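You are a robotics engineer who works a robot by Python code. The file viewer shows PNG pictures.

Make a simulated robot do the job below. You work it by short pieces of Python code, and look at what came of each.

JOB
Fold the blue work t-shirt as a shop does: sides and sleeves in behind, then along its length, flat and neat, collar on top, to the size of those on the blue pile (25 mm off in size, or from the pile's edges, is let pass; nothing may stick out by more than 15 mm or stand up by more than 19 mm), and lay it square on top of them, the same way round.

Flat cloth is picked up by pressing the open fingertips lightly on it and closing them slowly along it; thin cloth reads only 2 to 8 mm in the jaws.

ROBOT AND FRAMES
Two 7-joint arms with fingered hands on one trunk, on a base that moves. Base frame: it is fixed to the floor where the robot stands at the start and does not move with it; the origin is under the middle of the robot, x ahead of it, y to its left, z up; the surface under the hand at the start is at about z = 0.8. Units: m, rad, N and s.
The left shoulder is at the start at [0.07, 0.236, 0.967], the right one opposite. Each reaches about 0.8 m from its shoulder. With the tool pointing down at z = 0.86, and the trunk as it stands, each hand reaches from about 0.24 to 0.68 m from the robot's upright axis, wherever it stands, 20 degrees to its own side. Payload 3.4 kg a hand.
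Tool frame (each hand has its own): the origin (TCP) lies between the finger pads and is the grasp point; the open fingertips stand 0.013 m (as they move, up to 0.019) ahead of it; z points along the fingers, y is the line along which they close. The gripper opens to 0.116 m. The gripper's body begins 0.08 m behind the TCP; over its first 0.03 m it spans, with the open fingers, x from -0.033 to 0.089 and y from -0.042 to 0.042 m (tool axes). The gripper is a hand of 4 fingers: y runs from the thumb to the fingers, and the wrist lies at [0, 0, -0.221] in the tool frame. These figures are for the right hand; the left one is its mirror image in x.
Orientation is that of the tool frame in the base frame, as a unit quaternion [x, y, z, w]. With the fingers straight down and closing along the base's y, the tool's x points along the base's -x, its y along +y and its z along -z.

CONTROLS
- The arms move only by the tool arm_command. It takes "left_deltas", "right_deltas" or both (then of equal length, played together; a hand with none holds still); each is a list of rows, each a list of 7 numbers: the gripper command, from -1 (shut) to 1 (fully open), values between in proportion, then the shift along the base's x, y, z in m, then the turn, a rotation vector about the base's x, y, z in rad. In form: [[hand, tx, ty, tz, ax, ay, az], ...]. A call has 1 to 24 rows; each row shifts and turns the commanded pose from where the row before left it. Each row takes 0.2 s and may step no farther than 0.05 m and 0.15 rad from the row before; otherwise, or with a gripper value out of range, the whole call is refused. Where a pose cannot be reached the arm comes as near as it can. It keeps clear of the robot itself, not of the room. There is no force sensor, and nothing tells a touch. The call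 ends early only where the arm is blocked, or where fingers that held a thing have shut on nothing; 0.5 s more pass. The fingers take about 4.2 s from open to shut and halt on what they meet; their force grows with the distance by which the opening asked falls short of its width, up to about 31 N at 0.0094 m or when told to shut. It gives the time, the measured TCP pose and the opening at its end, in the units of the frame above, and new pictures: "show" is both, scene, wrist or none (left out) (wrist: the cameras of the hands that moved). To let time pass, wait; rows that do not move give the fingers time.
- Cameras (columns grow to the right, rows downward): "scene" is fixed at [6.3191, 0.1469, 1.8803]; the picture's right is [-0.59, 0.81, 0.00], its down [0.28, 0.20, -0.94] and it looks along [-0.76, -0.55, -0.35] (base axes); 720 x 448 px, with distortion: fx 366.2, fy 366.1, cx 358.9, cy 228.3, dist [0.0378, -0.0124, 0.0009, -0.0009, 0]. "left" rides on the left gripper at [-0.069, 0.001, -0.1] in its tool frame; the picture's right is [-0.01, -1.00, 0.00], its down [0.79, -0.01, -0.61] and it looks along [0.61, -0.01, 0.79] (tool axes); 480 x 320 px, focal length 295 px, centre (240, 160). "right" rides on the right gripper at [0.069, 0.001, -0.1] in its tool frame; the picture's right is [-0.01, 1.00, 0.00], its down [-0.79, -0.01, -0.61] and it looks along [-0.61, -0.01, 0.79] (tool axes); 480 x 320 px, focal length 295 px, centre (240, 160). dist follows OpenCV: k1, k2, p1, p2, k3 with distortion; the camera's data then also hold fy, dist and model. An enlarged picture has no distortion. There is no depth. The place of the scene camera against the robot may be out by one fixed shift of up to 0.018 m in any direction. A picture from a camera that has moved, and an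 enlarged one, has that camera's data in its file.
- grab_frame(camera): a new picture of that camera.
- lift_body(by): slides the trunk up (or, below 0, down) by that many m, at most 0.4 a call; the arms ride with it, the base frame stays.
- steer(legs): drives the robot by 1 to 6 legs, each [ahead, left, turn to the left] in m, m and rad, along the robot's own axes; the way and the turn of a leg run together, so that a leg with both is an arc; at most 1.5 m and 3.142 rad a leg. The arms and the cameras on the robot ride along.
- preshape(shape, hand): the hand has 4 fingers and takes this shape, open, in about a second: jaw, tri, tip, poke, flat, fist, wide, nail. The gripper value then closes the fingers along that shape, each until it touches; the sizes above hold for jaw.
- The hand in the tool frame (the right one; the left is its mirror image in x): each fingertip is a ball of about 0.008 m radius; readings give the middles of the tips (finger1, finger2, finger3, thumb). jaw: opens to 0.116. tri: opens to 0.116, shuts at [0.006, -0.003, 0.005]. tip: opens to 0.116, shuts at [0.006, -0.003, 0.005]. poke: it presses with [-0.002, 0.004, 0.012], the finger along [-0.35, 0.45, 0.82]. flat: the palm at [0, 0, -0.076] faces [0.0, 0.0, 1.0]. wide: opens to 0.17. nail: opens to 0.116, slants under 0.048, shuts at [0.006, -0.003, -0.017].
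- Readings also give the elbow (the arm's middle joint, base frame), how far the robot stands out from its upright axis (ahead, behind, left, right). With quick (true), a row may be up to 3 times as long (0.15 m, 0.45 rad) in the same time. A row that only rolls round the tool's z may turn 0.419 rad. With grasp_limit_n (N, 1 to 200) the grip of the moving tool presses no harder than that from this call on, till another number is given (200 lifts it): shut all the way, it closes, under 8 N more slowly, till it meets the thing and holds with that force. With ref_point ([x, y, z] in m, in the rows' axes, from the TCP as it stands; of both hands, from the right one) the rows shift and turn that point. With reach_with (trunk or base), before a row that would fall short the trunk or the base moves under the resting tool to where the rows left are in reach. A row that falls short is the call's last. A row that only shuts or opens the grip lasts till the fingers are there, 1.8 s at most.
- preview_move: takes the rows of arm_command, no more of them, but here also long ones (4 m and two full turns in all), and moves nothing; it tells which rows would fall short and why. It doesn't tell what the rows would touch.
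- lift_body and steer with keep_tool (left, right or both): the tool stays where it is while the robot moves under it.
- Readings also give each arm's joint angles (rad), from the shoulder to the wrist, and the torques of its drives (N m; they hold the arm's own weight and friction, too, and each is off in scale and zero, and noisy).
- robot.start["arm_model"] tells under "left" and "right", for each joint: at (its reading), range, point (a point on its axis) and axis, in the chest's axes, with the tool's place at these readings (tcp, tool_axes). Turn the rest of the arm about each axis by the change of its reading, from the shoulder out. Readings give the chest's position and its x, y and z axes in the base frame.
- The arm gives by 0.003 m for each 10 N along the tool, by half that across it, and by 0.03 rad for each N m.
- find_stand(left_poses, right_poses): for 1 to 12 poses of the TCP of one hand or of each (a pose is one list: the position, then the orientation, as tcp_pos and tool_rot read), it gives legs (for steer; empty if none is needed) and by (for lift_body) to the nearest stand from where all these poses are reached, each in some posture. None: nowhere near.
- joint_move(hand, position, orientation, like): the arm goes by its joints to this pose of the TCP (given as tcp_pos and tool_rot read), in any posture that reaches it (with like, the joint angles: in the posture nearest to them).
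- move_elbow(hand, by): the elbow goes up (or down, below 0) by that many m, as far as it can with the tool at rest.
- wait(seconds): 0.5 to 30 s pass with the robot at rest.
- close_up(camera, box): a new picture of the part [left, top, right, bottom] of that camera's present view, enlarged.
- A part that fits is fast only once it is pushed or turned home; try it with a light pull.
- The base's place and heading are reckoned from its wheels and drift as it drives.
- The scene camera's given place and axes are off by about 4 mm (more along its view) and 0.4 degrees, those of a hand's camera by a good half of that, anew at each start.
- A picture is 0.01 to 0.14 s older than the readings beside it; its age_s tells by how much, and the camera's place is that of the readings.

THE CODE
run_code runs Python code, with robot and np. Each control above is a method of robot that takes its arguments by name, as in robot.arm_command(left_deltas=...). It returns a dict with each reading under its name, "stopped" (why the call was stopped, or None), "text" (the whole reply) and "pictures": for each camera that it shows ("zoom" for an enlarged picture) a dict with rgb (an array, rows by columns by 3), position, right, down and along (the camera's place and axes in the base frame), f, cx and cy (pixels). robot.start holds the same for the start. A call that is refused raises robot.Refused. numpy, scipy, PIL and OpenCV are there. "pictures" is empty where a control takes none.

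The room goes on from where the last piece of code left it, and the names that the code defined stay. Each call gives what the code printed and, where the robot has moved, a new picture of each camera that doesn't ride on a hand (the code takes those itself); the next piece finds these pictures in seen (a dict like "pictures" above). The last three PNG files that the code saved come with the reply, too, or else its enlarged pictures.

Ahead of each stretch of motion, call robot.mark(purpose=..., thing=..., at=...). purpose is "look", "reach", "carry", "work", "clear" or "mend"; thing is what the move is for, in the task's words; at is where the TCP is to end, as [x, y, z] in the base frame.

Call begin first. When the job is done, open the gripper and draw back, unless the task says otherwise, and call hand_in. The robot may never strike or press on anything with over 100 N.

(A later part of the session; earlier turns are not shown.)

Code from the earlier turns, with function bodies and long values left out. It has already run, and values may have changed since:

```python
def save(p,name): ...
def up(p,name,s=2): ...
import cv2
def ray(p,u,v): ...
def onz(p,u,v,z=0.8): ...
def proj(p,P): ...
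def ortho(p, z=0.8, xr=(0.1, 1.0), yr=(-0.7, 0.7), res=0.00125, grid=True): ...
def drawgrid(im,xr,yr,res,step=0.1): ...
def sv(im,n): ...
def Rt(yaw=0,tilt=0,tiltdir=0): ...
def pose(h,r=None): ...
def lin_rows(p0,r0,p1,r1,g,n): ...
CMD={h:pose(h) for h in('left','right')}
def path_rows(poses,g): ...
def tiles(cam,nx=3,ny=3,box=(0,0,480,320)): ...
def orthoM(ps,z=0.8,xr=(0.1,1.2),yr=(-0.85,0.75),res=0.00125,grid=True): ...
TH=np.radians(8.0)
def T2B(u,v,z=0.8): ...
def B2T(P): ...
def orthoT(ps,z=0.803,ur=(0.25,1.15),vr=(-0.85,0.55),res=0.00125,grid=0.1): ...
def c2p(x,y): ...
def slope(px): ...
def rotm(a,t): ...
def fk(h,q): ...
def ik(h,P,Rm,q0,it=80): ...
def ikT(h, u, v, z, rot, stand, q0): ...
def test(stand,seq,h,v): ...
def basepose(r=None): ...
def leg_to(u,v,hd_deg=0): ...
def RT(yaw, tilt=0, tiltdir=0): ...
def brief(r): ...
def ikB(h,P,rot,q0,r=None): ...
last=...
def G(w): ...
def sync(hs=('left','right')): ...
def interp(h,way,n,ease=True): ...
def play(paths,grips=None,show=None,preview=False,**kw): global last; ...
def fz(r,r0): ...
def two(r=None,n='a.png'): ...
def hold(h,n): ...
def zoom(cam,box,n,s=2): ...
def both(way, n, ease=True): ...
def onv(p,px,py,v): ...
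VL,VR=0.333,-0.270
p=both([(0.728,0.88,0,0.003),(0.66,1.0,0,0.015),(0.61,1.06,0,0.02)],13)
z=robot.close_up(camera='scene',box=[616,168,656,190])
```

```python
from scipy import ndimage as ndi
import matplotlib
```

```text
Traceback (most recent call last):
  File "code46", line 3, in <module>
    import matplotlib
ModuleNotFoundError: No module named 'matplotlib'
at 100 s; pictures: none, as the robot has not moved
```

```python
from scipy import ndimage as ndi
def grayT(ps,z,ur,vr,res,off=(0,0)):
    us=ur[1]-res*np.arange(int(round((ur[1]-ur[0])/res)))+off[0]; vs=vr[1]-res*np.arange(int(round((vr[1]-vr[0])/res)))+off[1]
    U,V=np.meshgrid(us,vs,indexing='ij')
    P=np.stack([U*np.cos(TH)-V*np.sin(TH),U*np.sin(TH)+V*np.cos(TH),np.zeros_like(U)+z],-1)
    acc=np.zeros(U.shape,np.float32)
    for p in ps:
        if 'hp' not in p:
            g=np.log(p['rgb'].astype(np.float32).mean(2)+5); s=p['f']/295
            p['hp']=np.clip(cv2.GaussianBlur(g,(0,0),0.35*s)-cv2.GaussianBlur(g,(0,0),2.5*s),-0.06,0.06)
        uv,w=proj(p,P); H,W=p['rgb'].shape[:2]
        m=(w>0)&(uv[...,0]>2)&(uv[...,0]<W-2)&(uv[...,1]>2)&(uv[...,1]<H-2)
        if m.any():
            im=cv2.remap(p['hp'],uv[...,0].astype(np.float32)-0.5,uv[...,1].astype(np.float32)-0.5,cv2.INTER_LINEAR); acc[m]=im[m]
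    return acc
def ncc(a,b,s):
    f=lambda x:cv2.GaussianBlur(x,(0,0),s)
    return (f(a*b)-f(a)*f(b))/np.sqrt(np.maximum((f(a*a)-f(a)**2)*(f(b*b)-f(b)**2),1e-14))
def sweep(A,B,zs,ur,vr,res=0.001,s=6,off=(0,0)):
    C=np.array([ncc(grayT(A,z,ur,vr,res),grayT(B,z,ur,vr,res,off),s) for z in zs])
    C=ndi.gaussian_filter1d(C,0.7,axis=0)
    return zs[C.argmax(0)],C.max(0)
def showH(Z,Cf,z0,z1,ur,vr,res,thr=0.3,up_=1):
    im=cv2.applyColorMap(np.clip((Z-z0)/(z1-z0)*255,0,255).astype(np.uint8),cv2.COLORMAP_TURBO)[...,::-1].copy(); im[Cf<thr]=0
    im=cv2.resize(im,None,fx=up_,fy=up_,interpolation=cv2.INTER_NEAREST)
    im=drawgrid(im,ur,vr,res/up_,0.05)
    bar=cv2.applyColorMap(np.tile(np.linspace(0,255,im.shape[1]).astype(np.uint8),(24,1)),cv2.COLORMAP_TURBO)[...,::-1].copy()
    for k in np.arange(np.ceil(z0*200)/200,z1,0.005): cv2.putText(bar,'%.3f'%k,(int((k-z0)/(z1-z0)*im.shape[1]),16),0,0.4,(255,255,255),1)
    return np.vstack([im,bar])
TA6=tiles('left',3,4,(100,0,380,320));TB6=tiles('right',3,4,(100,0,380,320))
ur,vr=(0.45,0.78),(-0.32,0.40)
best=None
for du in (0.002,0.003,0.004,0.005,0.006):
    a=[ncc(grayT(TA6,z,(0.5,0.7),(-0.1,0.1),0.001),grayT(TB6,z,(0.5,0.7),(-0.1,0.1),0.001,(du,0)),6) for z in np.arange(0.8,0.825,0.001)]
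    print(du,np.max(a,0).mean())
```

```text
0.002 0.2370005
0.003 0.45653427
0.004 0.63395
0.005 0.7758745
0.006 0.7170488
at 100 s; pictures: 201_zoom.png, 202_zoom.png, 203_zoom.png
```

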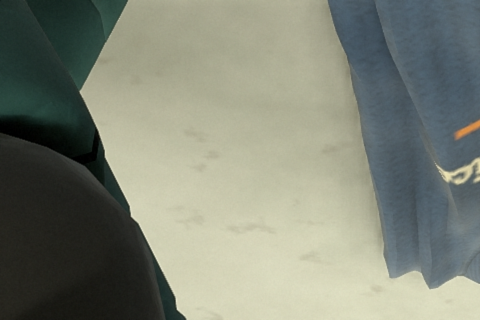

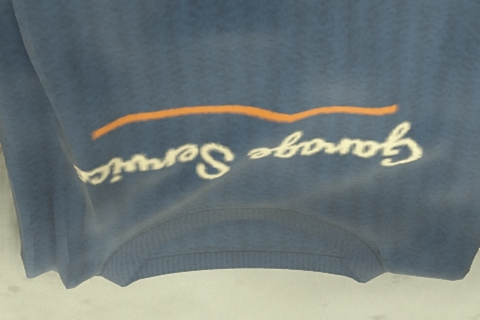

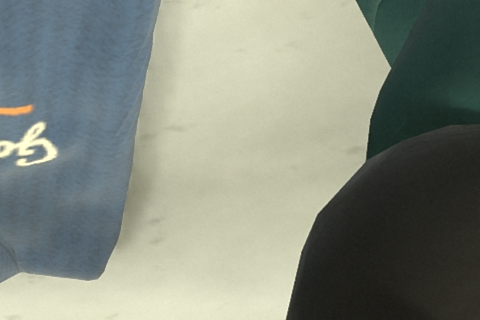

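```python
Z,Cf=sweep(TA6,TB6,np.arange(0.796,0.845,0.0007),ur,vr,0.001,4,(0.0053,0))
sv(showH(Z,Cf,0.798,0.84,ur,vr,0.001,0.35,2),'a.png')
```

```text
at 100 s; pictures: a.png
```

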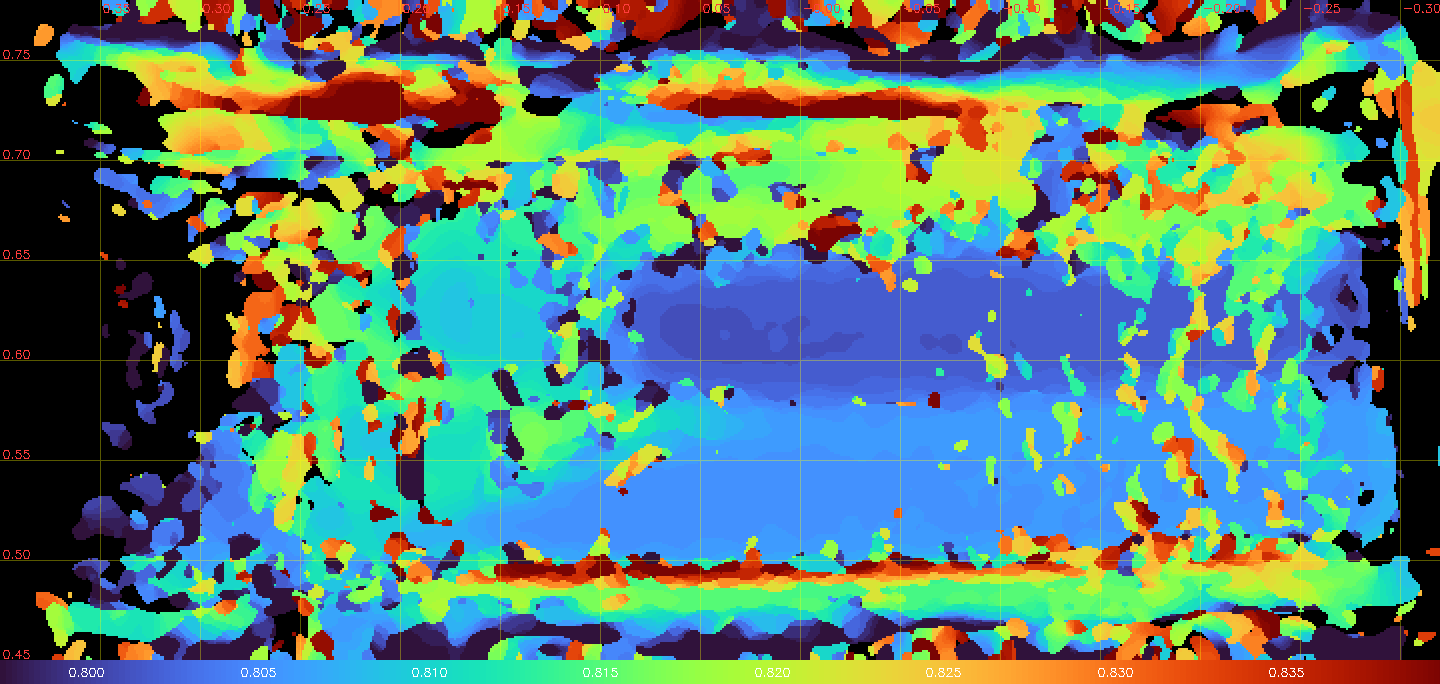

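```python
VL,VR=0.327,-0.268
robot.mark(purpose='mend',thing='blue work t-shirt, take the far fold again to lay its side flat',at=list(T2B(0.731,VL,0.84)))
z0=last['chest position'][2]
last=robot.lift_body(by=-0.09); brief(last)
for h in CMD: CMD[h]=(CMD[h][0]+[0,0,-0.09],CMD[h][1])
p=both([(0.70,0.90,0,0.005),(0.731,0.842,0,0)],10)
if play(p,preview=True):
    play(p,{h:G(0.04) for h in p},show='wrist'); two(n='a.png'); r0=last
    a=orthoT(last['pictures']['left'],0.808,(0.6,0.85),(0.2,0.42),0.0004,0.02);c=orthoT(last['pictures']['right'],0.808,(0.6,0.85),(-0.35,-0.13),0.0004,0.02)
    sv(np.hstack([a,c]),'b.png')
```

```text
t 101.5 stopped None base [0.1145, 0.0519, 0.149] chest [0.1172, 0.051, 1.1074]
left T [0.6089 0.3534 0.9718] w 0.085 zaxis [ 0.     0.003 -1.   ] xaxis [ 0.005 -1.    -0.003] q [1.958, 1.04, -1.806, 1.646, -1.374, 1.656, 0.585] tq [10.72, -2.93, 6.31, -1.71, 0.11, -0.05, -0.09]
right T [ 0.61   -0.2896  0.9708] w 0.0835 zaxis [-0.006  0.    -1.   ] xaxis [ 0.003 -1.    -0.   ] q [1.703, 1.094, -1.478, 1.656, -1.491, 1.777, 0.579] tq [11.31, -2.08, 7.25, 1.23, -0.05, 0.06, -0.12]
every row is in reach
t 103.9 stopped None base [0.1145, 0.0519, 0.149] chest [0.1186, 0.0512, 1.1075]
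left T [0.7298 0.3278 0.8431] w 0.0382 zaxis [-0.004  0.002 -1.   ] xaxis [ 0.005 -1.    -0.002] q [1.611, 0.562, -1.82, 0.915, -1.405, 1.41, 0.328] tq [13.26, 0.53, 4.68, -1.06, 0.01, -0.08, 0.0]
right T [ 0.7314 -0.2682  0.842 ] w 0.0396 zaxis [-0.007 -0.001 -1.   ] xaxis [ 0.003 -1.     0.001] q [1.484, 0.627, -1.55, 0.932, -1.609, 1.506, 0.312] tq [15.9, -0.45, 5.57, 2.51, -0.11, -0.04, -0.05]
at 104 s; pictures: scene, a.png, b.png
```

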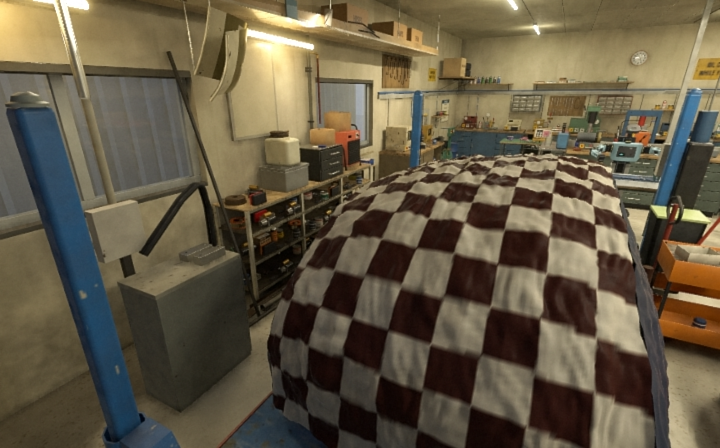

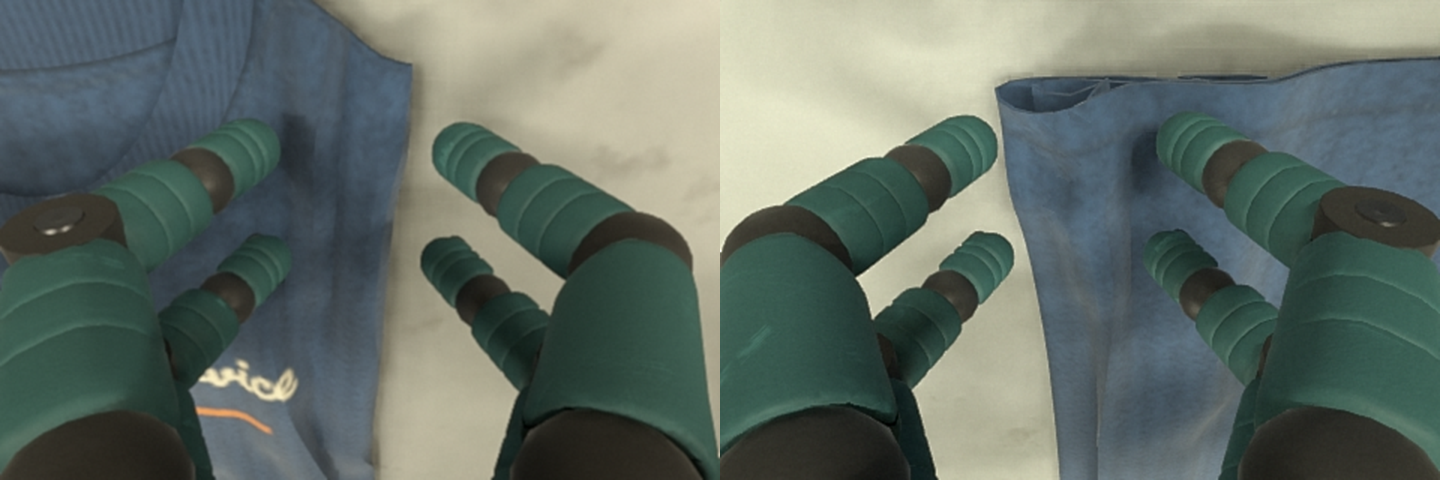

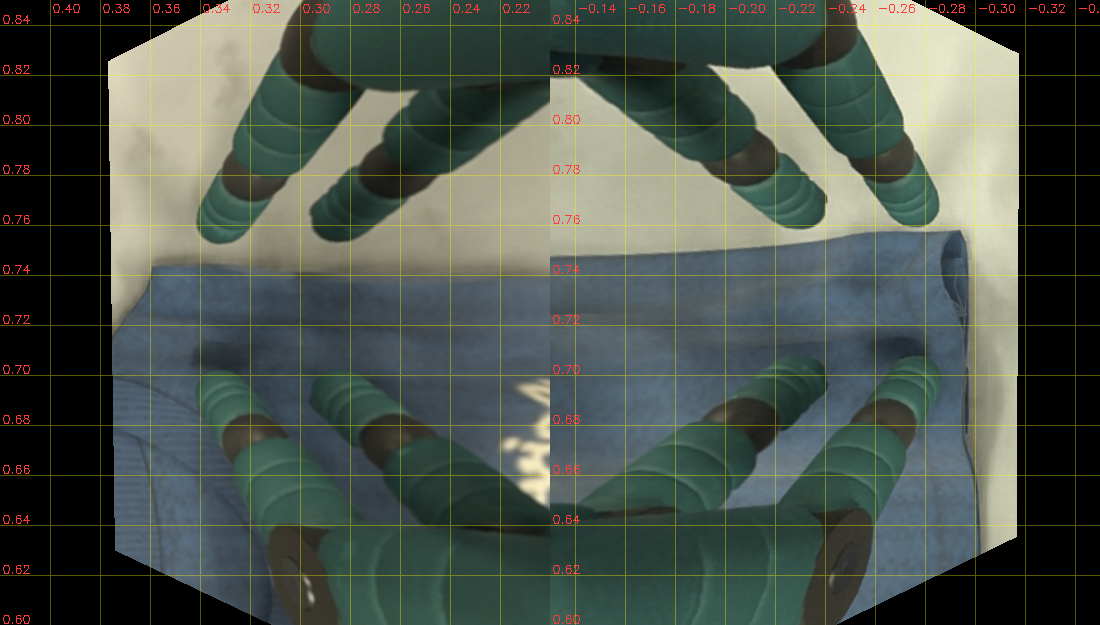

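```python
def pair(wl,wr,n,ease=True):
    return {'left':interp('left',[(T2B(u,v,z),RT(90,t,0)) for u,v,z,t in wl],n,ease),'right':interp('right',[(T2B(u,v,z),RT(90,t,0)) for u,v,z,t in wr],n,ease)}
p=pair([(0.732,VL,0.83,-1),(0.732,VL,0.815,-2)],[(0.738,VR,0.832,-1),(0.738,VR,0.815,-2)],5)
if play(p,preview=True):
    play(p,show='wrist'); print(fz(last,r0)); two(n='a.png')
```

```text
every row is in reach
t 105.5 stopped None base [0.1145, 0.0518, 0.148] chest [0.1177, 0.0512, 1.1076]
left T [0.7311 0.3278 0.8163] w 0.0382 zaxis [-0.037  0.003 -0.999] xaxis [ 0.003 -1.    -0.003] q [1.546, 0.49, -1.82, 0.784, -1.393, 1.405, 0.271] tq [13.01, -0.13, 4.12, -2.01, 0.01, 0.05, -0.04]
right T [ 0.7387 -0.2677  0.8169] w 0.0396 zaxis [-0.04  -0.003 -0.999] xaxis [ 0.003 -1.     0.003] q [1.443, 0.515, -1.557, 0.733, -1.604, 1.492, 0.225] tq [14.52, -0.77, 4.1, 1.95, 0.1, 0.0, -0.11]
{'left': 0.6, 'right': 3.1}
at 106 s; pictures: scene, a.png
```

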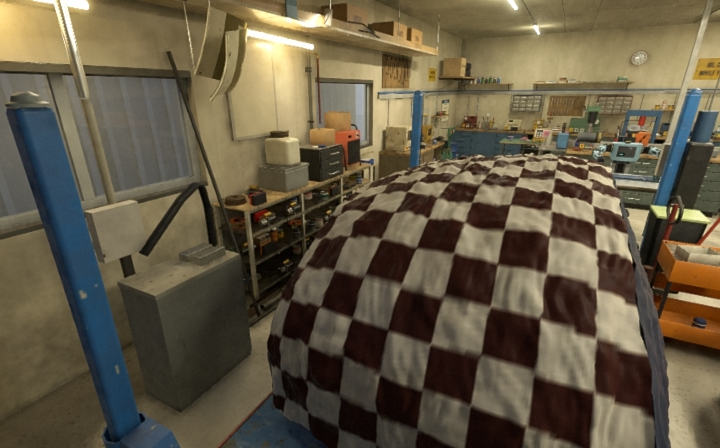

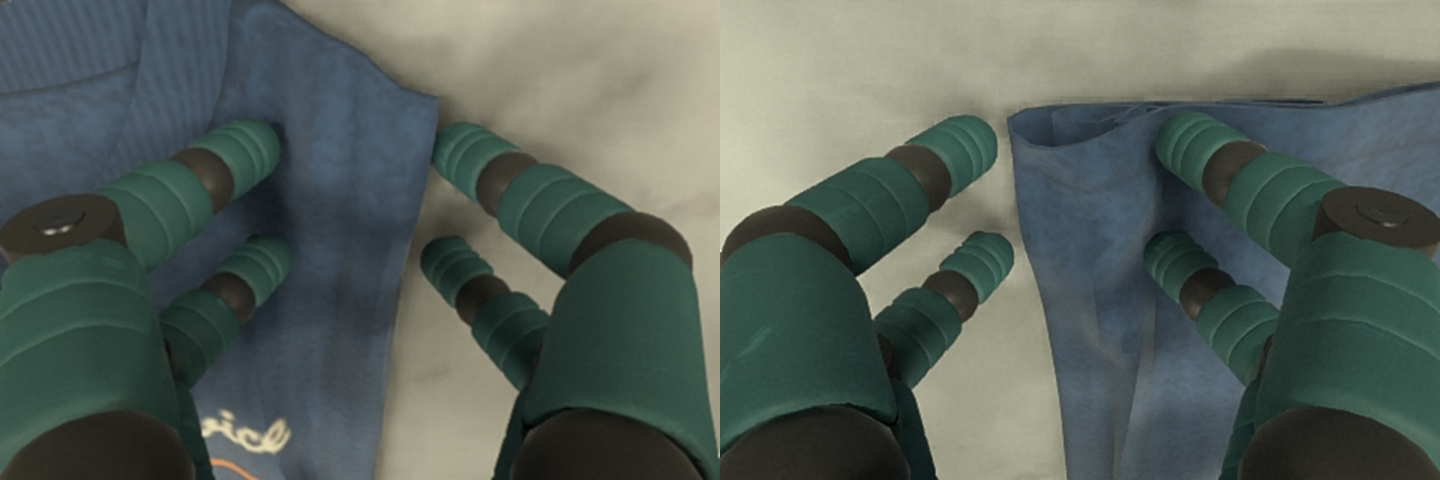

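```python
p=pair([(0.731,VL,0.813,-2),(0.720,VL,0.813,-2)],[(0.737,VR,0.814,-2),(0.725,VR,0.814,-2)],7,False)
p={h:v+[v[-1]]*2 for h,v in p.items()}
gs=[G(w) for w in np.linspace(0.04,0.006,8)[1:]]+[-1,-1]
play(p,{h:gs for h in p},show='wrist'); print(fz(last,r0)); print(last['left_fingertips'],last['right_fingertips']); two(n='a.png')
zoom('left',[150,40,330,200],'b.png');zoom('right',[160,50,310,170],'c.png');
```

```text
t 107.8 stopped None base [0.1145, 0.0519, 0.149] chest [0.1179, 0.0511, 1.1075]
left T [0.7191 0.3274 0.8148] w 0.0169 zaxis [-0.035  0.004 -0.999] xaxis [ 0.005 -1.    -0.004] q [1.562, 0.56, -1.829, 0.916, -1.408, 1.389, 0.333] tq [12.36, 0.27, 4.27, -1.04, 0.06, 0.24, -0.07]
right T [ 0.7262 -0.2681  0.8146] w 0.0166 zaxis [-0.036 -0.002 -0.999] xaxis [ 0.003 -1.     0.002] q [1.436, 0.599, -1.559, 0.883, -1.609, 1.484, 0.293] tq [14.86, -0.41, 4.67, 2.02, 0.0, 0.32, -0.09]
{'left': 1.7, 'right': 2.3}
[[-0.0194, 0.0077, 0.0007], [0.0189, 0.0083, 0.0008], [0.0186, -0.0092, 0.0009], [-0.0177, -0.01, 0.002]] [[0.0188, 0.0047, 0.0005], [-0.0191, 0.0076, -0.0002], [-0.0191, -0.0084, 0.0014], [0.0182, -0.0105, 0.0013]]
at 108 s; pictures: scene, a.png, b.png, c.png
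```

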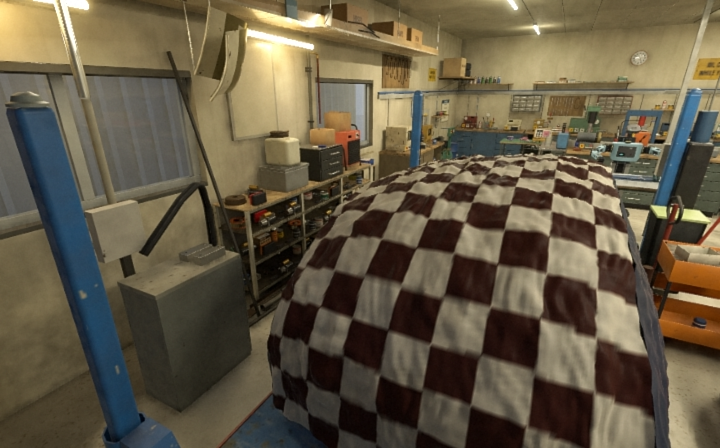

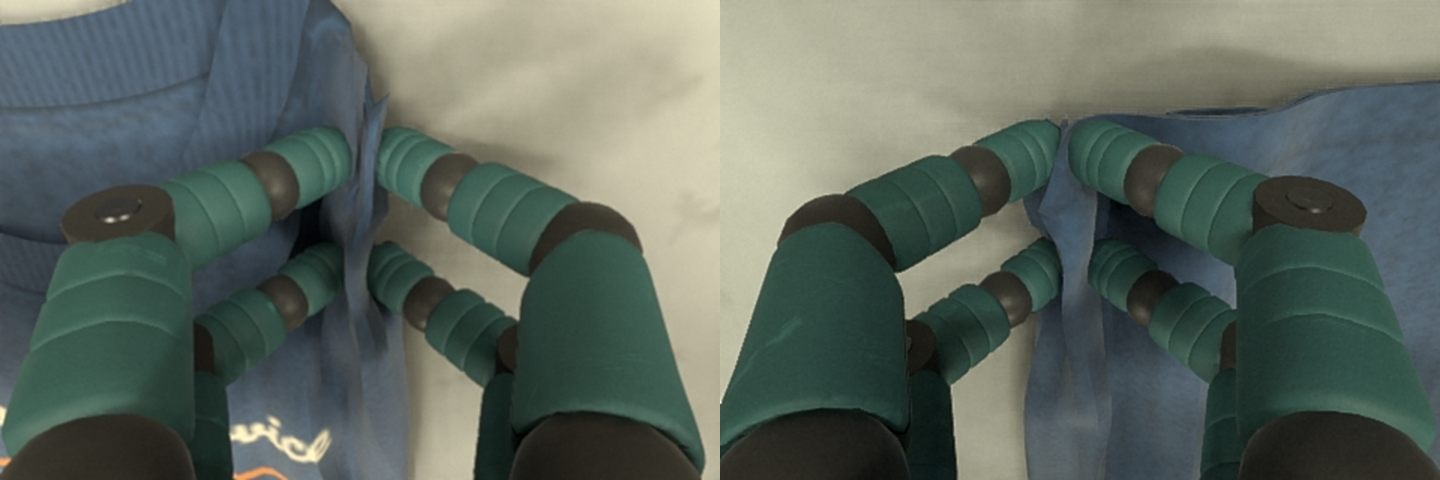

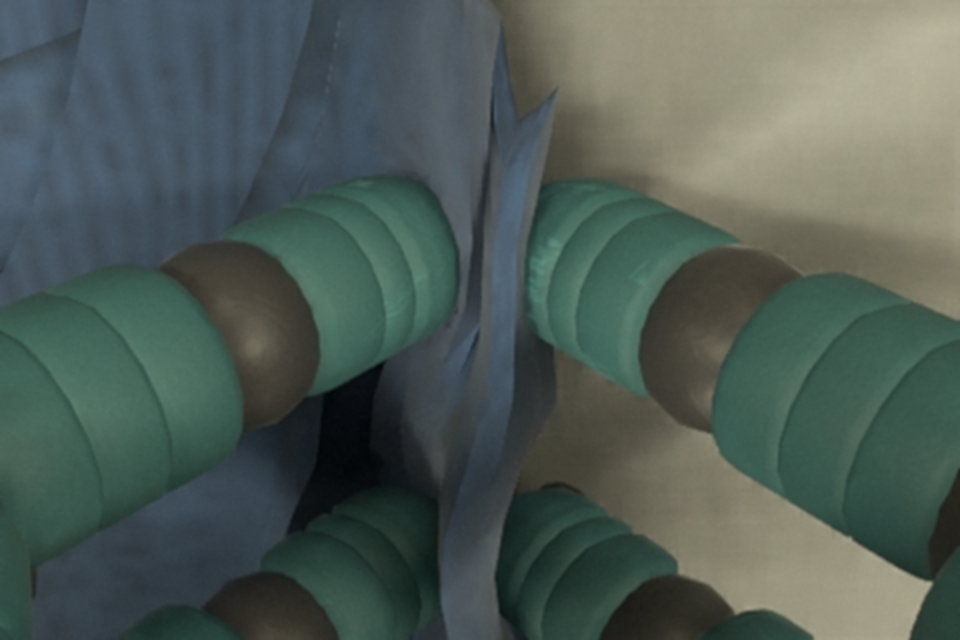

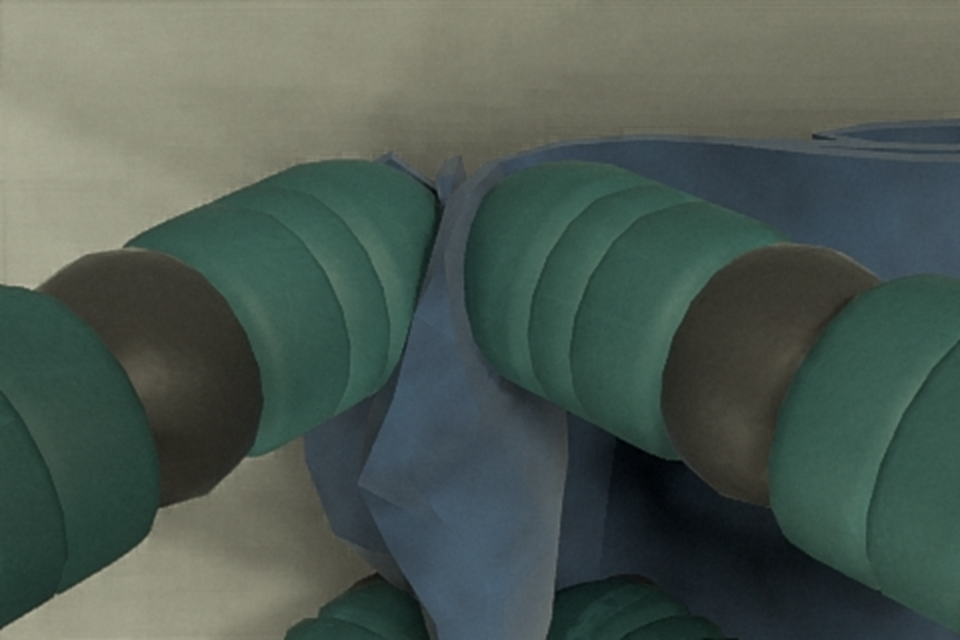

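```python
def ridge(way,n,ease=True,dr=0.007):
    return pair([(u,VL+s,z,t) for u,z,t,s in way],[(u+dr,VR-s,z,t) for u,z,t,s in way],n,ease)
p=ridge([(0.712,0.83,-2,0.001),(0.64,0.905,-4,0.003),(0.60,0.928,-5,0.003)],11)
if play(p,preview=True):
    robot.mark(purpose='mend',thing='blue work t-shirt, let the far side hang out',at=list(T2B(0.60,VL,0.928)))
    play(p,show='wrist'); two()
    z=robot.close_up(camera='scene',box=[612,163,660,193]); save(z['pictures']['zoom'],'c.png')
    zoom('right',[150,0,330,130],'b.png')
```

```text
every row is in reach
t 110.6 stopped None base [0.1145, 0.0519, 0.149] chest [0.1176, 0.0511, 1.1068]
left T [0.5991 0.3302 0.9285] w 0.0162 zaxis [-0.089  0.002 -0.996] xaxis [ 0.006 -1.    -0.002] q [1.871, 0.986, -1.827, 1.651, -1.36, 1.625, 0.637] tq [10.8, -1.81, 6.49, -1.58, 0.09, 0.21, -0.09]
right T [ 0.6078 -0.2713  0.9281] w 0.0162 zaxis [-0.088 -0.003 -0.996] xaxis [ 0.006 -1.     0.002] q [1.639, 1.033, -1.529, 1.625, -1.482, 1.742, 0.607] tq [12.83, -1.4, 7.35, 1.44, 0.05, 0.37, -0.03]
at 111 s; pictures: scene, a.png, c.png, b.png
```

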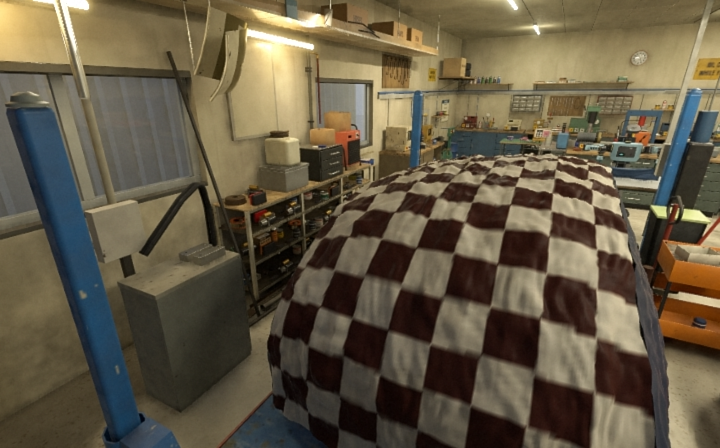

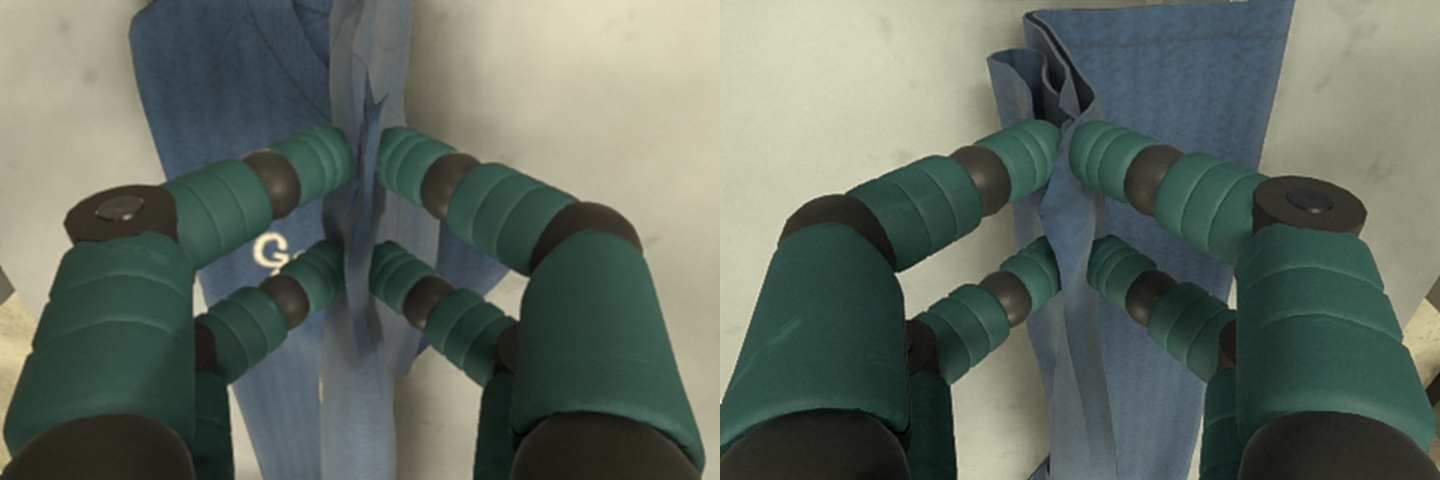

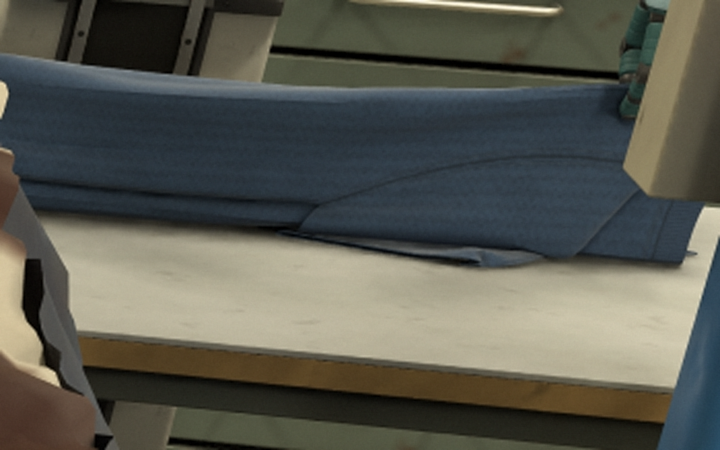

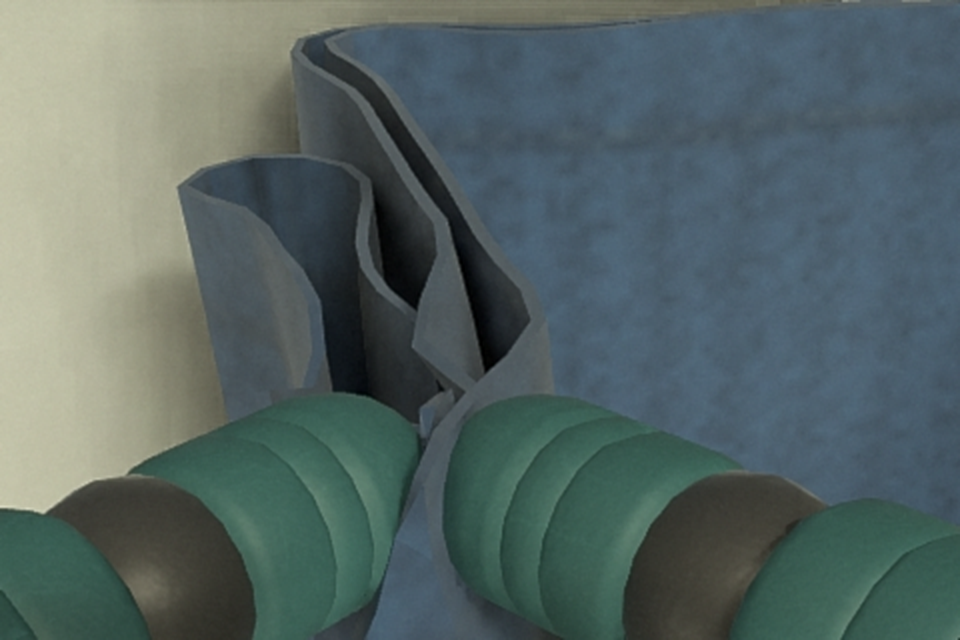

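```python
pR=last['pictures']['right']
print('flap',onv(pR,199,33,-0.298),onv(pR,199,33,-0.295),'body touchdown',B2T(onz(pR,205,8,0.803)))
p=ridge([(0.632,0.922,-4,0.003),(0.652,0.903,-3,0.003),(0.672,0.890,-2,0.003)],8)
if play(p,preview=True):
    robot.mark(purpose='work',thing='blue work t-shirt, lay the far side in behind',at=list(T2B(0.775,VL,0.822)))
    play(p,show='wrist'); two()
    z=robot.close_up(camera='scene',box=[612,163,660,193]); save(z['pictures']['zoom'],'c.png')
    zoom('right',[150,0,330,120],'b.png')
```

```text
flap [ 0.62552916 -0.298       0.85122984] [ 0.62606429 -0.295       0.83894834] body touchdown [ 0.62213752 -0.30224232  0.803     ]
every row is in reach
t 113.8 stopped None base [0.1145, 0.0519, 0.149] chest [0.1179, 0.0511, 1.1068]
left T [0.6708 0.3303 0.8904] w 0.0162 zaxis [-0.041  0.004 -0.999] xaxis [ 0.    -1.    -0.004] q [1.747, 0.789, -1.826, 1.316, -1.403, 1.513, 0.494] tq [12.88, -1.08, 6.17, -0.9, -0.11, 0.02, -0.02]
right T [ 0.6794 -0.2708  0.8902] w 0.0162 zaxis [-0.039 -0.004 -0.999] xaxis [ 0.005 -1.     0.004] q [1.569, 0.831, -1.548, 1.288, -1.566, 1.625, 0.464] tq [14.84, -0.85, 7.02, 1.45, -0.21, 0.13, -0.12]
at 114 s; pictures: scene, a.png, c.png, b.png
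```

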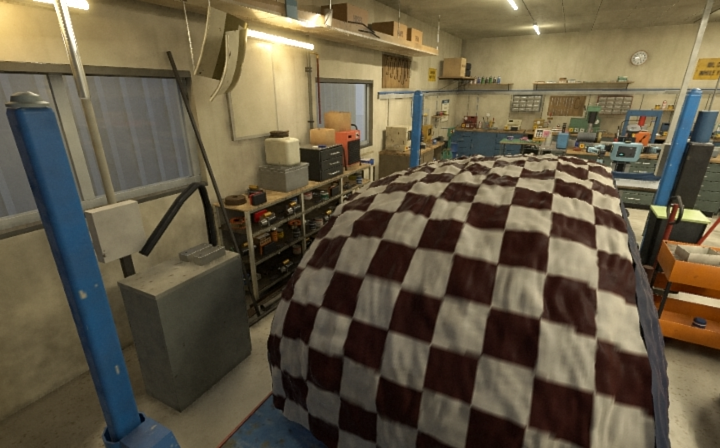

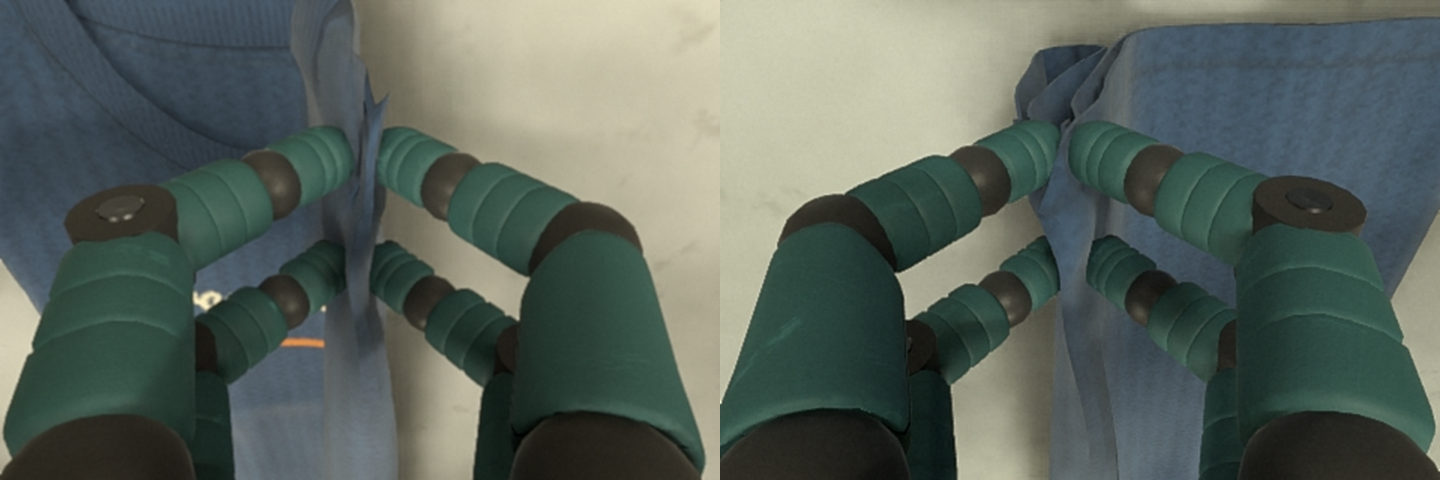

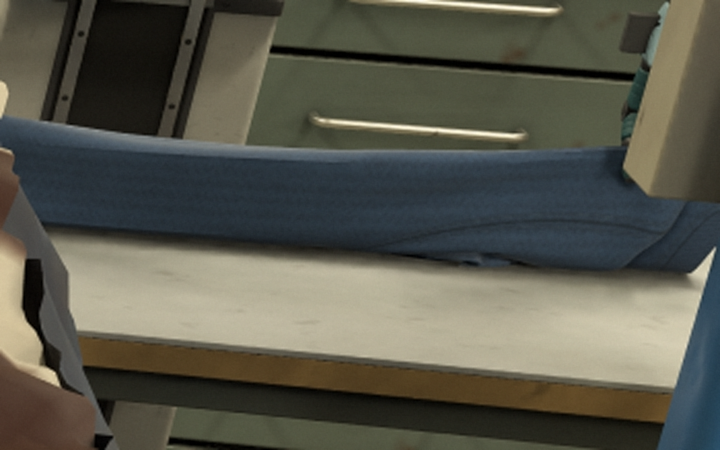

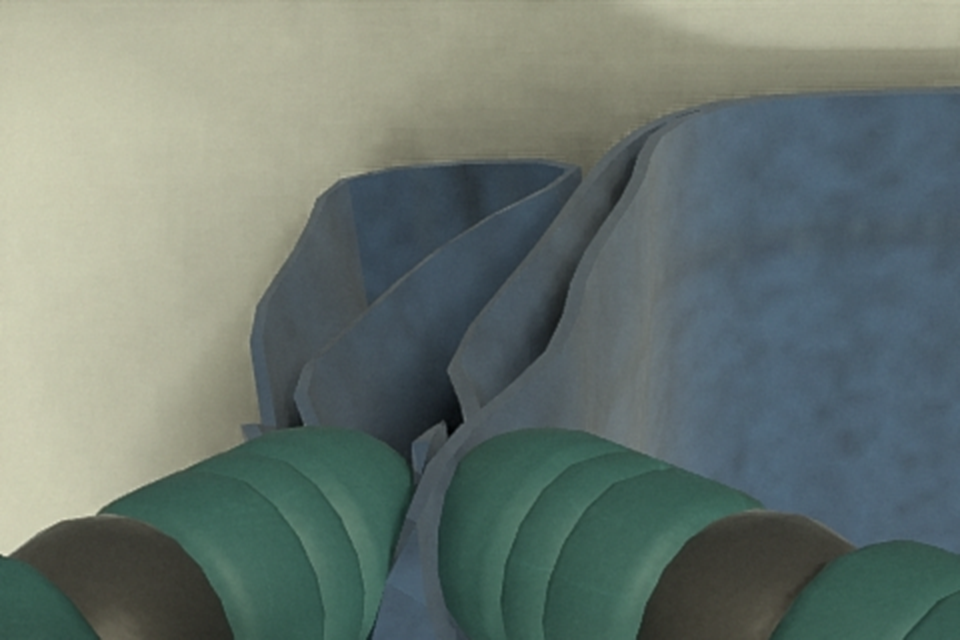

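```python
p=ridge([(0.70,0.876,-1,0.003),(0.724,0.856,1,0.003),(0.741,0.836,2,0.004),(0.749,0.823,3,0.004)],11)
if play(p,preview=True):
    play(p,show='wrist'); two()
    z=robot.close_up(camera='scene',box=[612,163,660,193]); save(z['pictures']['zoom'],'c.png')
    zoom('right',[195,30,405,130],'b.png')
```

```text
every row is in reach
t 116.7 stopped None base [0.1145, 0.0519, 0.149] chest [0.1185, 0.0512, 1.1068]
left T [0.7482 0.3309 0.8232] w 0.0158 zaxis [ 0.053  0.003 -0.999] xaxis [ 0.003 -1.    -0.003] q [1.56, 0.52, -1.81, 0.824, -1.429, 1.335, 0.288] tq [13.76, 0.27, 4.81, -1.8, -0.19, -0.12, -0.04]
right T [ 0.7568 -0.2726  0.8231] w 0.0151 zaxis [ 0.045 -0.006 -0.999] xaxis [ 0.007 -1.     0.006] q [1.457, 0.536, -1.56, 0.754, -1.62, 1.421, 0.227] tq [16.61, -0.42, 4.81, 1.48, -0.34, -0.14, -0.13]
at 117 s; pictures: scene, a.png, c.png, b.png
```

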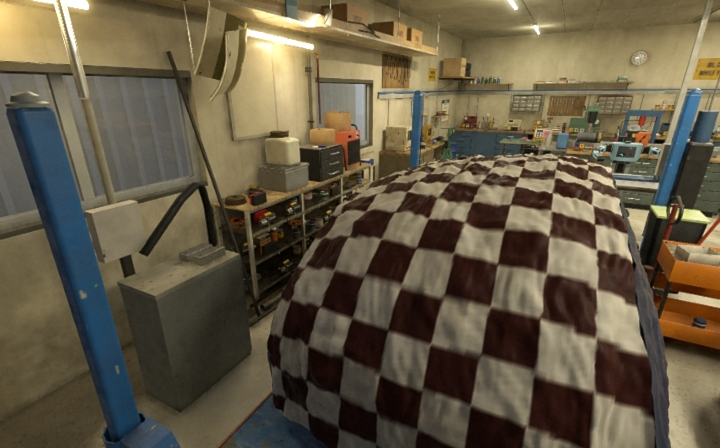

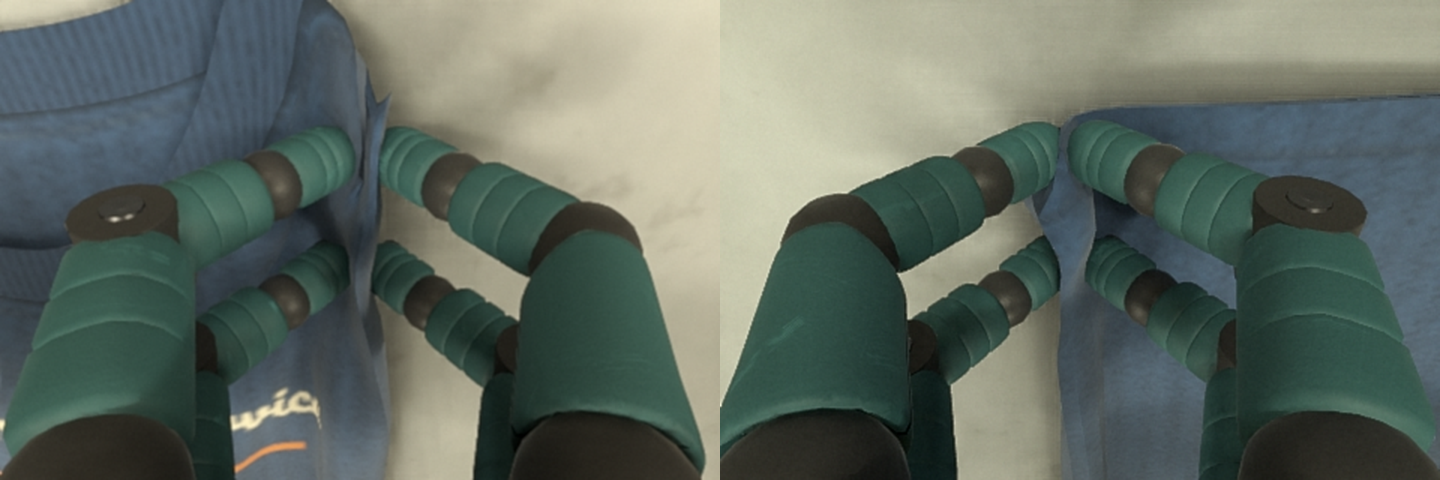

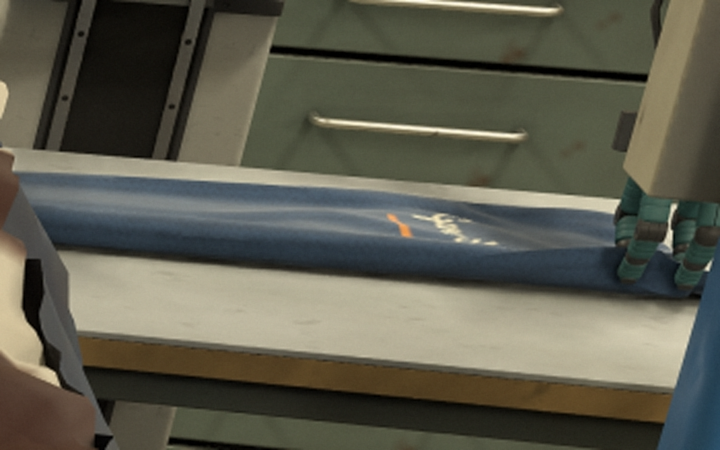

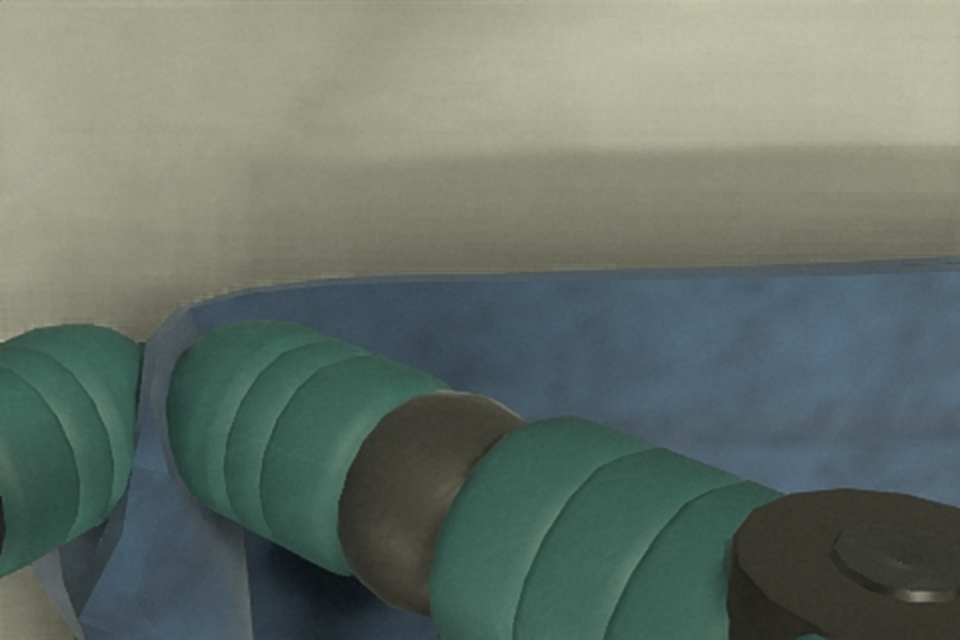

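```python
robot.mark(purpose='clear',thing='blue work t-shirt, let go of the far fold',at=list(T2B(0.772,VL,0.826)))
p=ridge([(0.772,0.826,8,0.004)],8,False)
if play(p,preview=True):
    play(p,{h:G(0.05) for h in p},show='wrist'); two(n='a.png')
    z=robot.close_up(camera='scene',box=[616,168,656,190]); save(z['pictures']['zoom'],'c.png')
```

```text
every row is in reach
t 118.9 stopped None base [0.1145, 0.0519, 0.149] chest [0.1185, 0.0513, 1.1068]
left T [0.7708 0.3311 0.8263] w 0.0511 zaxis [ 0.133  0.002 -0.991] xaxis [ 0.004 -1.    -0.002] q [1.555, 0.494, -1.799, 0.777, -1.45, 1.264, 0.271] tq [14.03, -0.23, 4.65, -1.79, 0.06, -0.13, -0.05]
right T [ 0.7799 -0.2722  0.826 ] w 0.0508 zaxis [ 0.134 -0.002 -0.991] xaxis [ 0.005 -1.     0.003] q [1.457, 0.511, -1.55, 0.709, -1.639, 1.339, 0.209] tq [17.2, -0.63, 4.72, 1.99, -0.07, -0.22, -0.1]
at 119 s; pictures: scene, a.png, c.png
```

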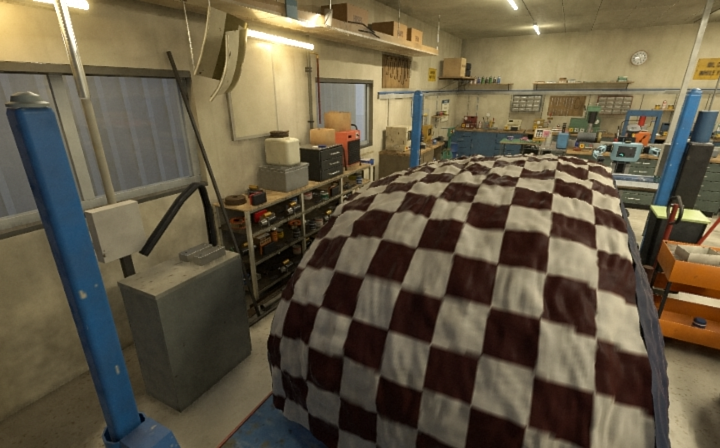

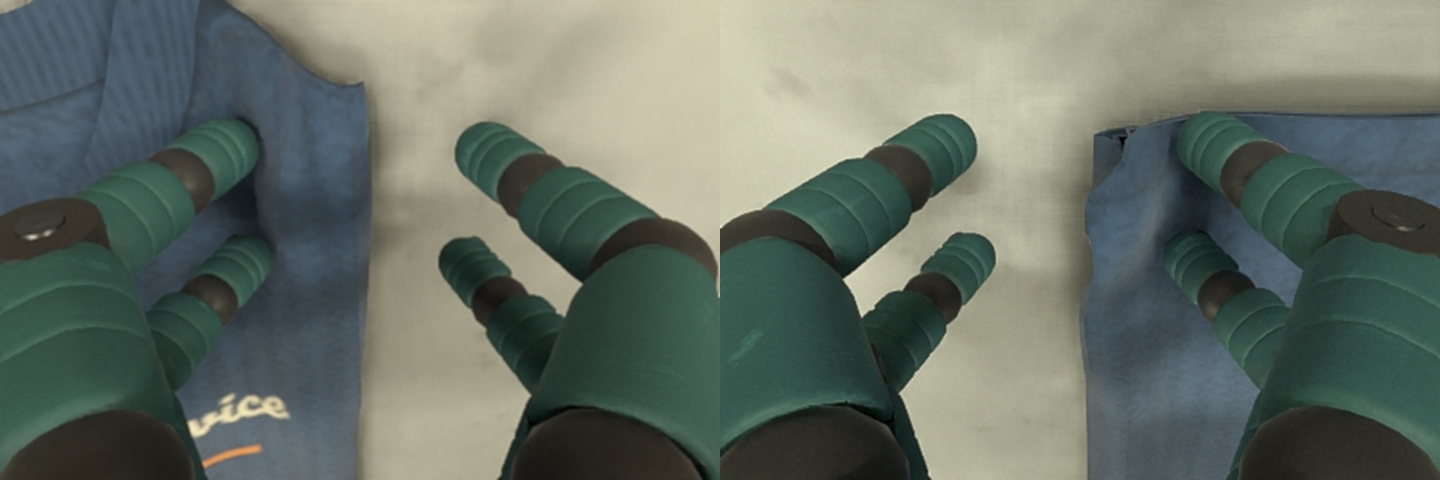

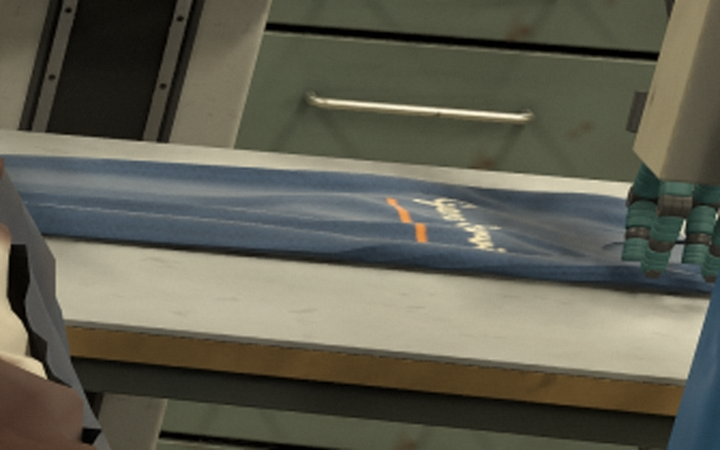

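```python
p=pair([(0.765,VL,0.87,6),(0.68,0.33,0.95,2),(0.635,0.32,0.98,0)],[(0.772,VR,0.87,6),(0.68,-0.265,0.95,2),(0.635,-0.26,0.98,0)],11)
if play(p,preview=True):
    robot.mark(purpose='reach',thing='blue work t-shirt, middle of its length',at=list(T2B(0.72,0.05,0.86)))
    play(p,{h:[G(0.05)]*2+[G(0.09)]*9 for h in p})
    last=robot.lift_body(by=0.09); brief(last)
    for h in CMD: CMD[h]=(CMD[h][0]+[0,0,0.09],CMD[h][1])
    TA7=tiles('left',3,4,(90,0,390,320));TB7=tiles('right',3,4,(90,0,390,320))
    sv(np.vstack([orthoT(TA7,0.812,(0.42,0.86),(-0.4,0.5),0.0008,0.05),orthoT(TB7,0.812,(0.42,0.86),(-0.4,0.5),0.0008,0.05)]),'b.png')
    ur=(0.46,0.80)
    Z,Cf=sweep(TA7,TB7,np.arange(0.796,0.845,0.0007),ur,vr,0.001,5,(0.0053,0))
    sv(showH(Z,Cf,0.798,0.84,ur,vr,0.001,0.35,2),'a.png')
    z=robot.close_up(camera='scene',box=[616,168,656,190]); save(z['pictures']['zoom'],'c.png')
```

```text
every row is in reach
t 121.7 stopped None base [0.1145, 0.0519, 0.149] chest [0.1178, 0.0511, 1.1097]
left T [0.6335 0.3199 0.9805] w 0.0907 zaxis [ 0.     0.006 -1.   ] xaxis [ 0.003 -1.    -0.006] q [1.939, 0.901, -1.789, 1.541, -1.353, 1.649, 0.616] tq [11.2, -2.2, 6.89, -1.86, 0.12, 0.07, -0.07]
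right T [ 0.6353 -0.2597  0.9801] w 0.0907 zaxis [-0.002 -0.001 -1.   ] xaxis [ 0.002 -1.     0.001] q [1.717, 0.96, -1.484, 1.552, -1.492, 1.778, 0.611] tq [13.4, -1.96, 7.28, 1.37, 0.11, 0.19, -0.12]
t 123.5 stopped None base [0.1145, 0.0519, 0.149] chest [0.1182, 0.0512, 1.1981]
left T [0.6339 0.3203 1.0697] w 0.0907 zaxis [ 0.     0.006 -1.   ] xaxis [ 0.003 -1.    -0.006] q [1.953, 0.897, -1.806, 1.538, -1.344, 1.646, 0.613] tq [11.44, -1.53, 6.72, -1.63, 0.14, 0.06, 0.01]
right T [ 0.6358 -0.2597  1.0696] w 0.0907 zaxis [-0.003 -0.003 -1.   ] xaxis [ 0.002 -1.     0.003] q [1.733, 0.96, -1.503, 1.548, -1.484, 1.775, 0.609] tq [13.46, -1.1, 7.43, 1.69, 0.1, 0.18, -0.1]
at 123 s; pictures: scene, b.png, a.png, c.png
```

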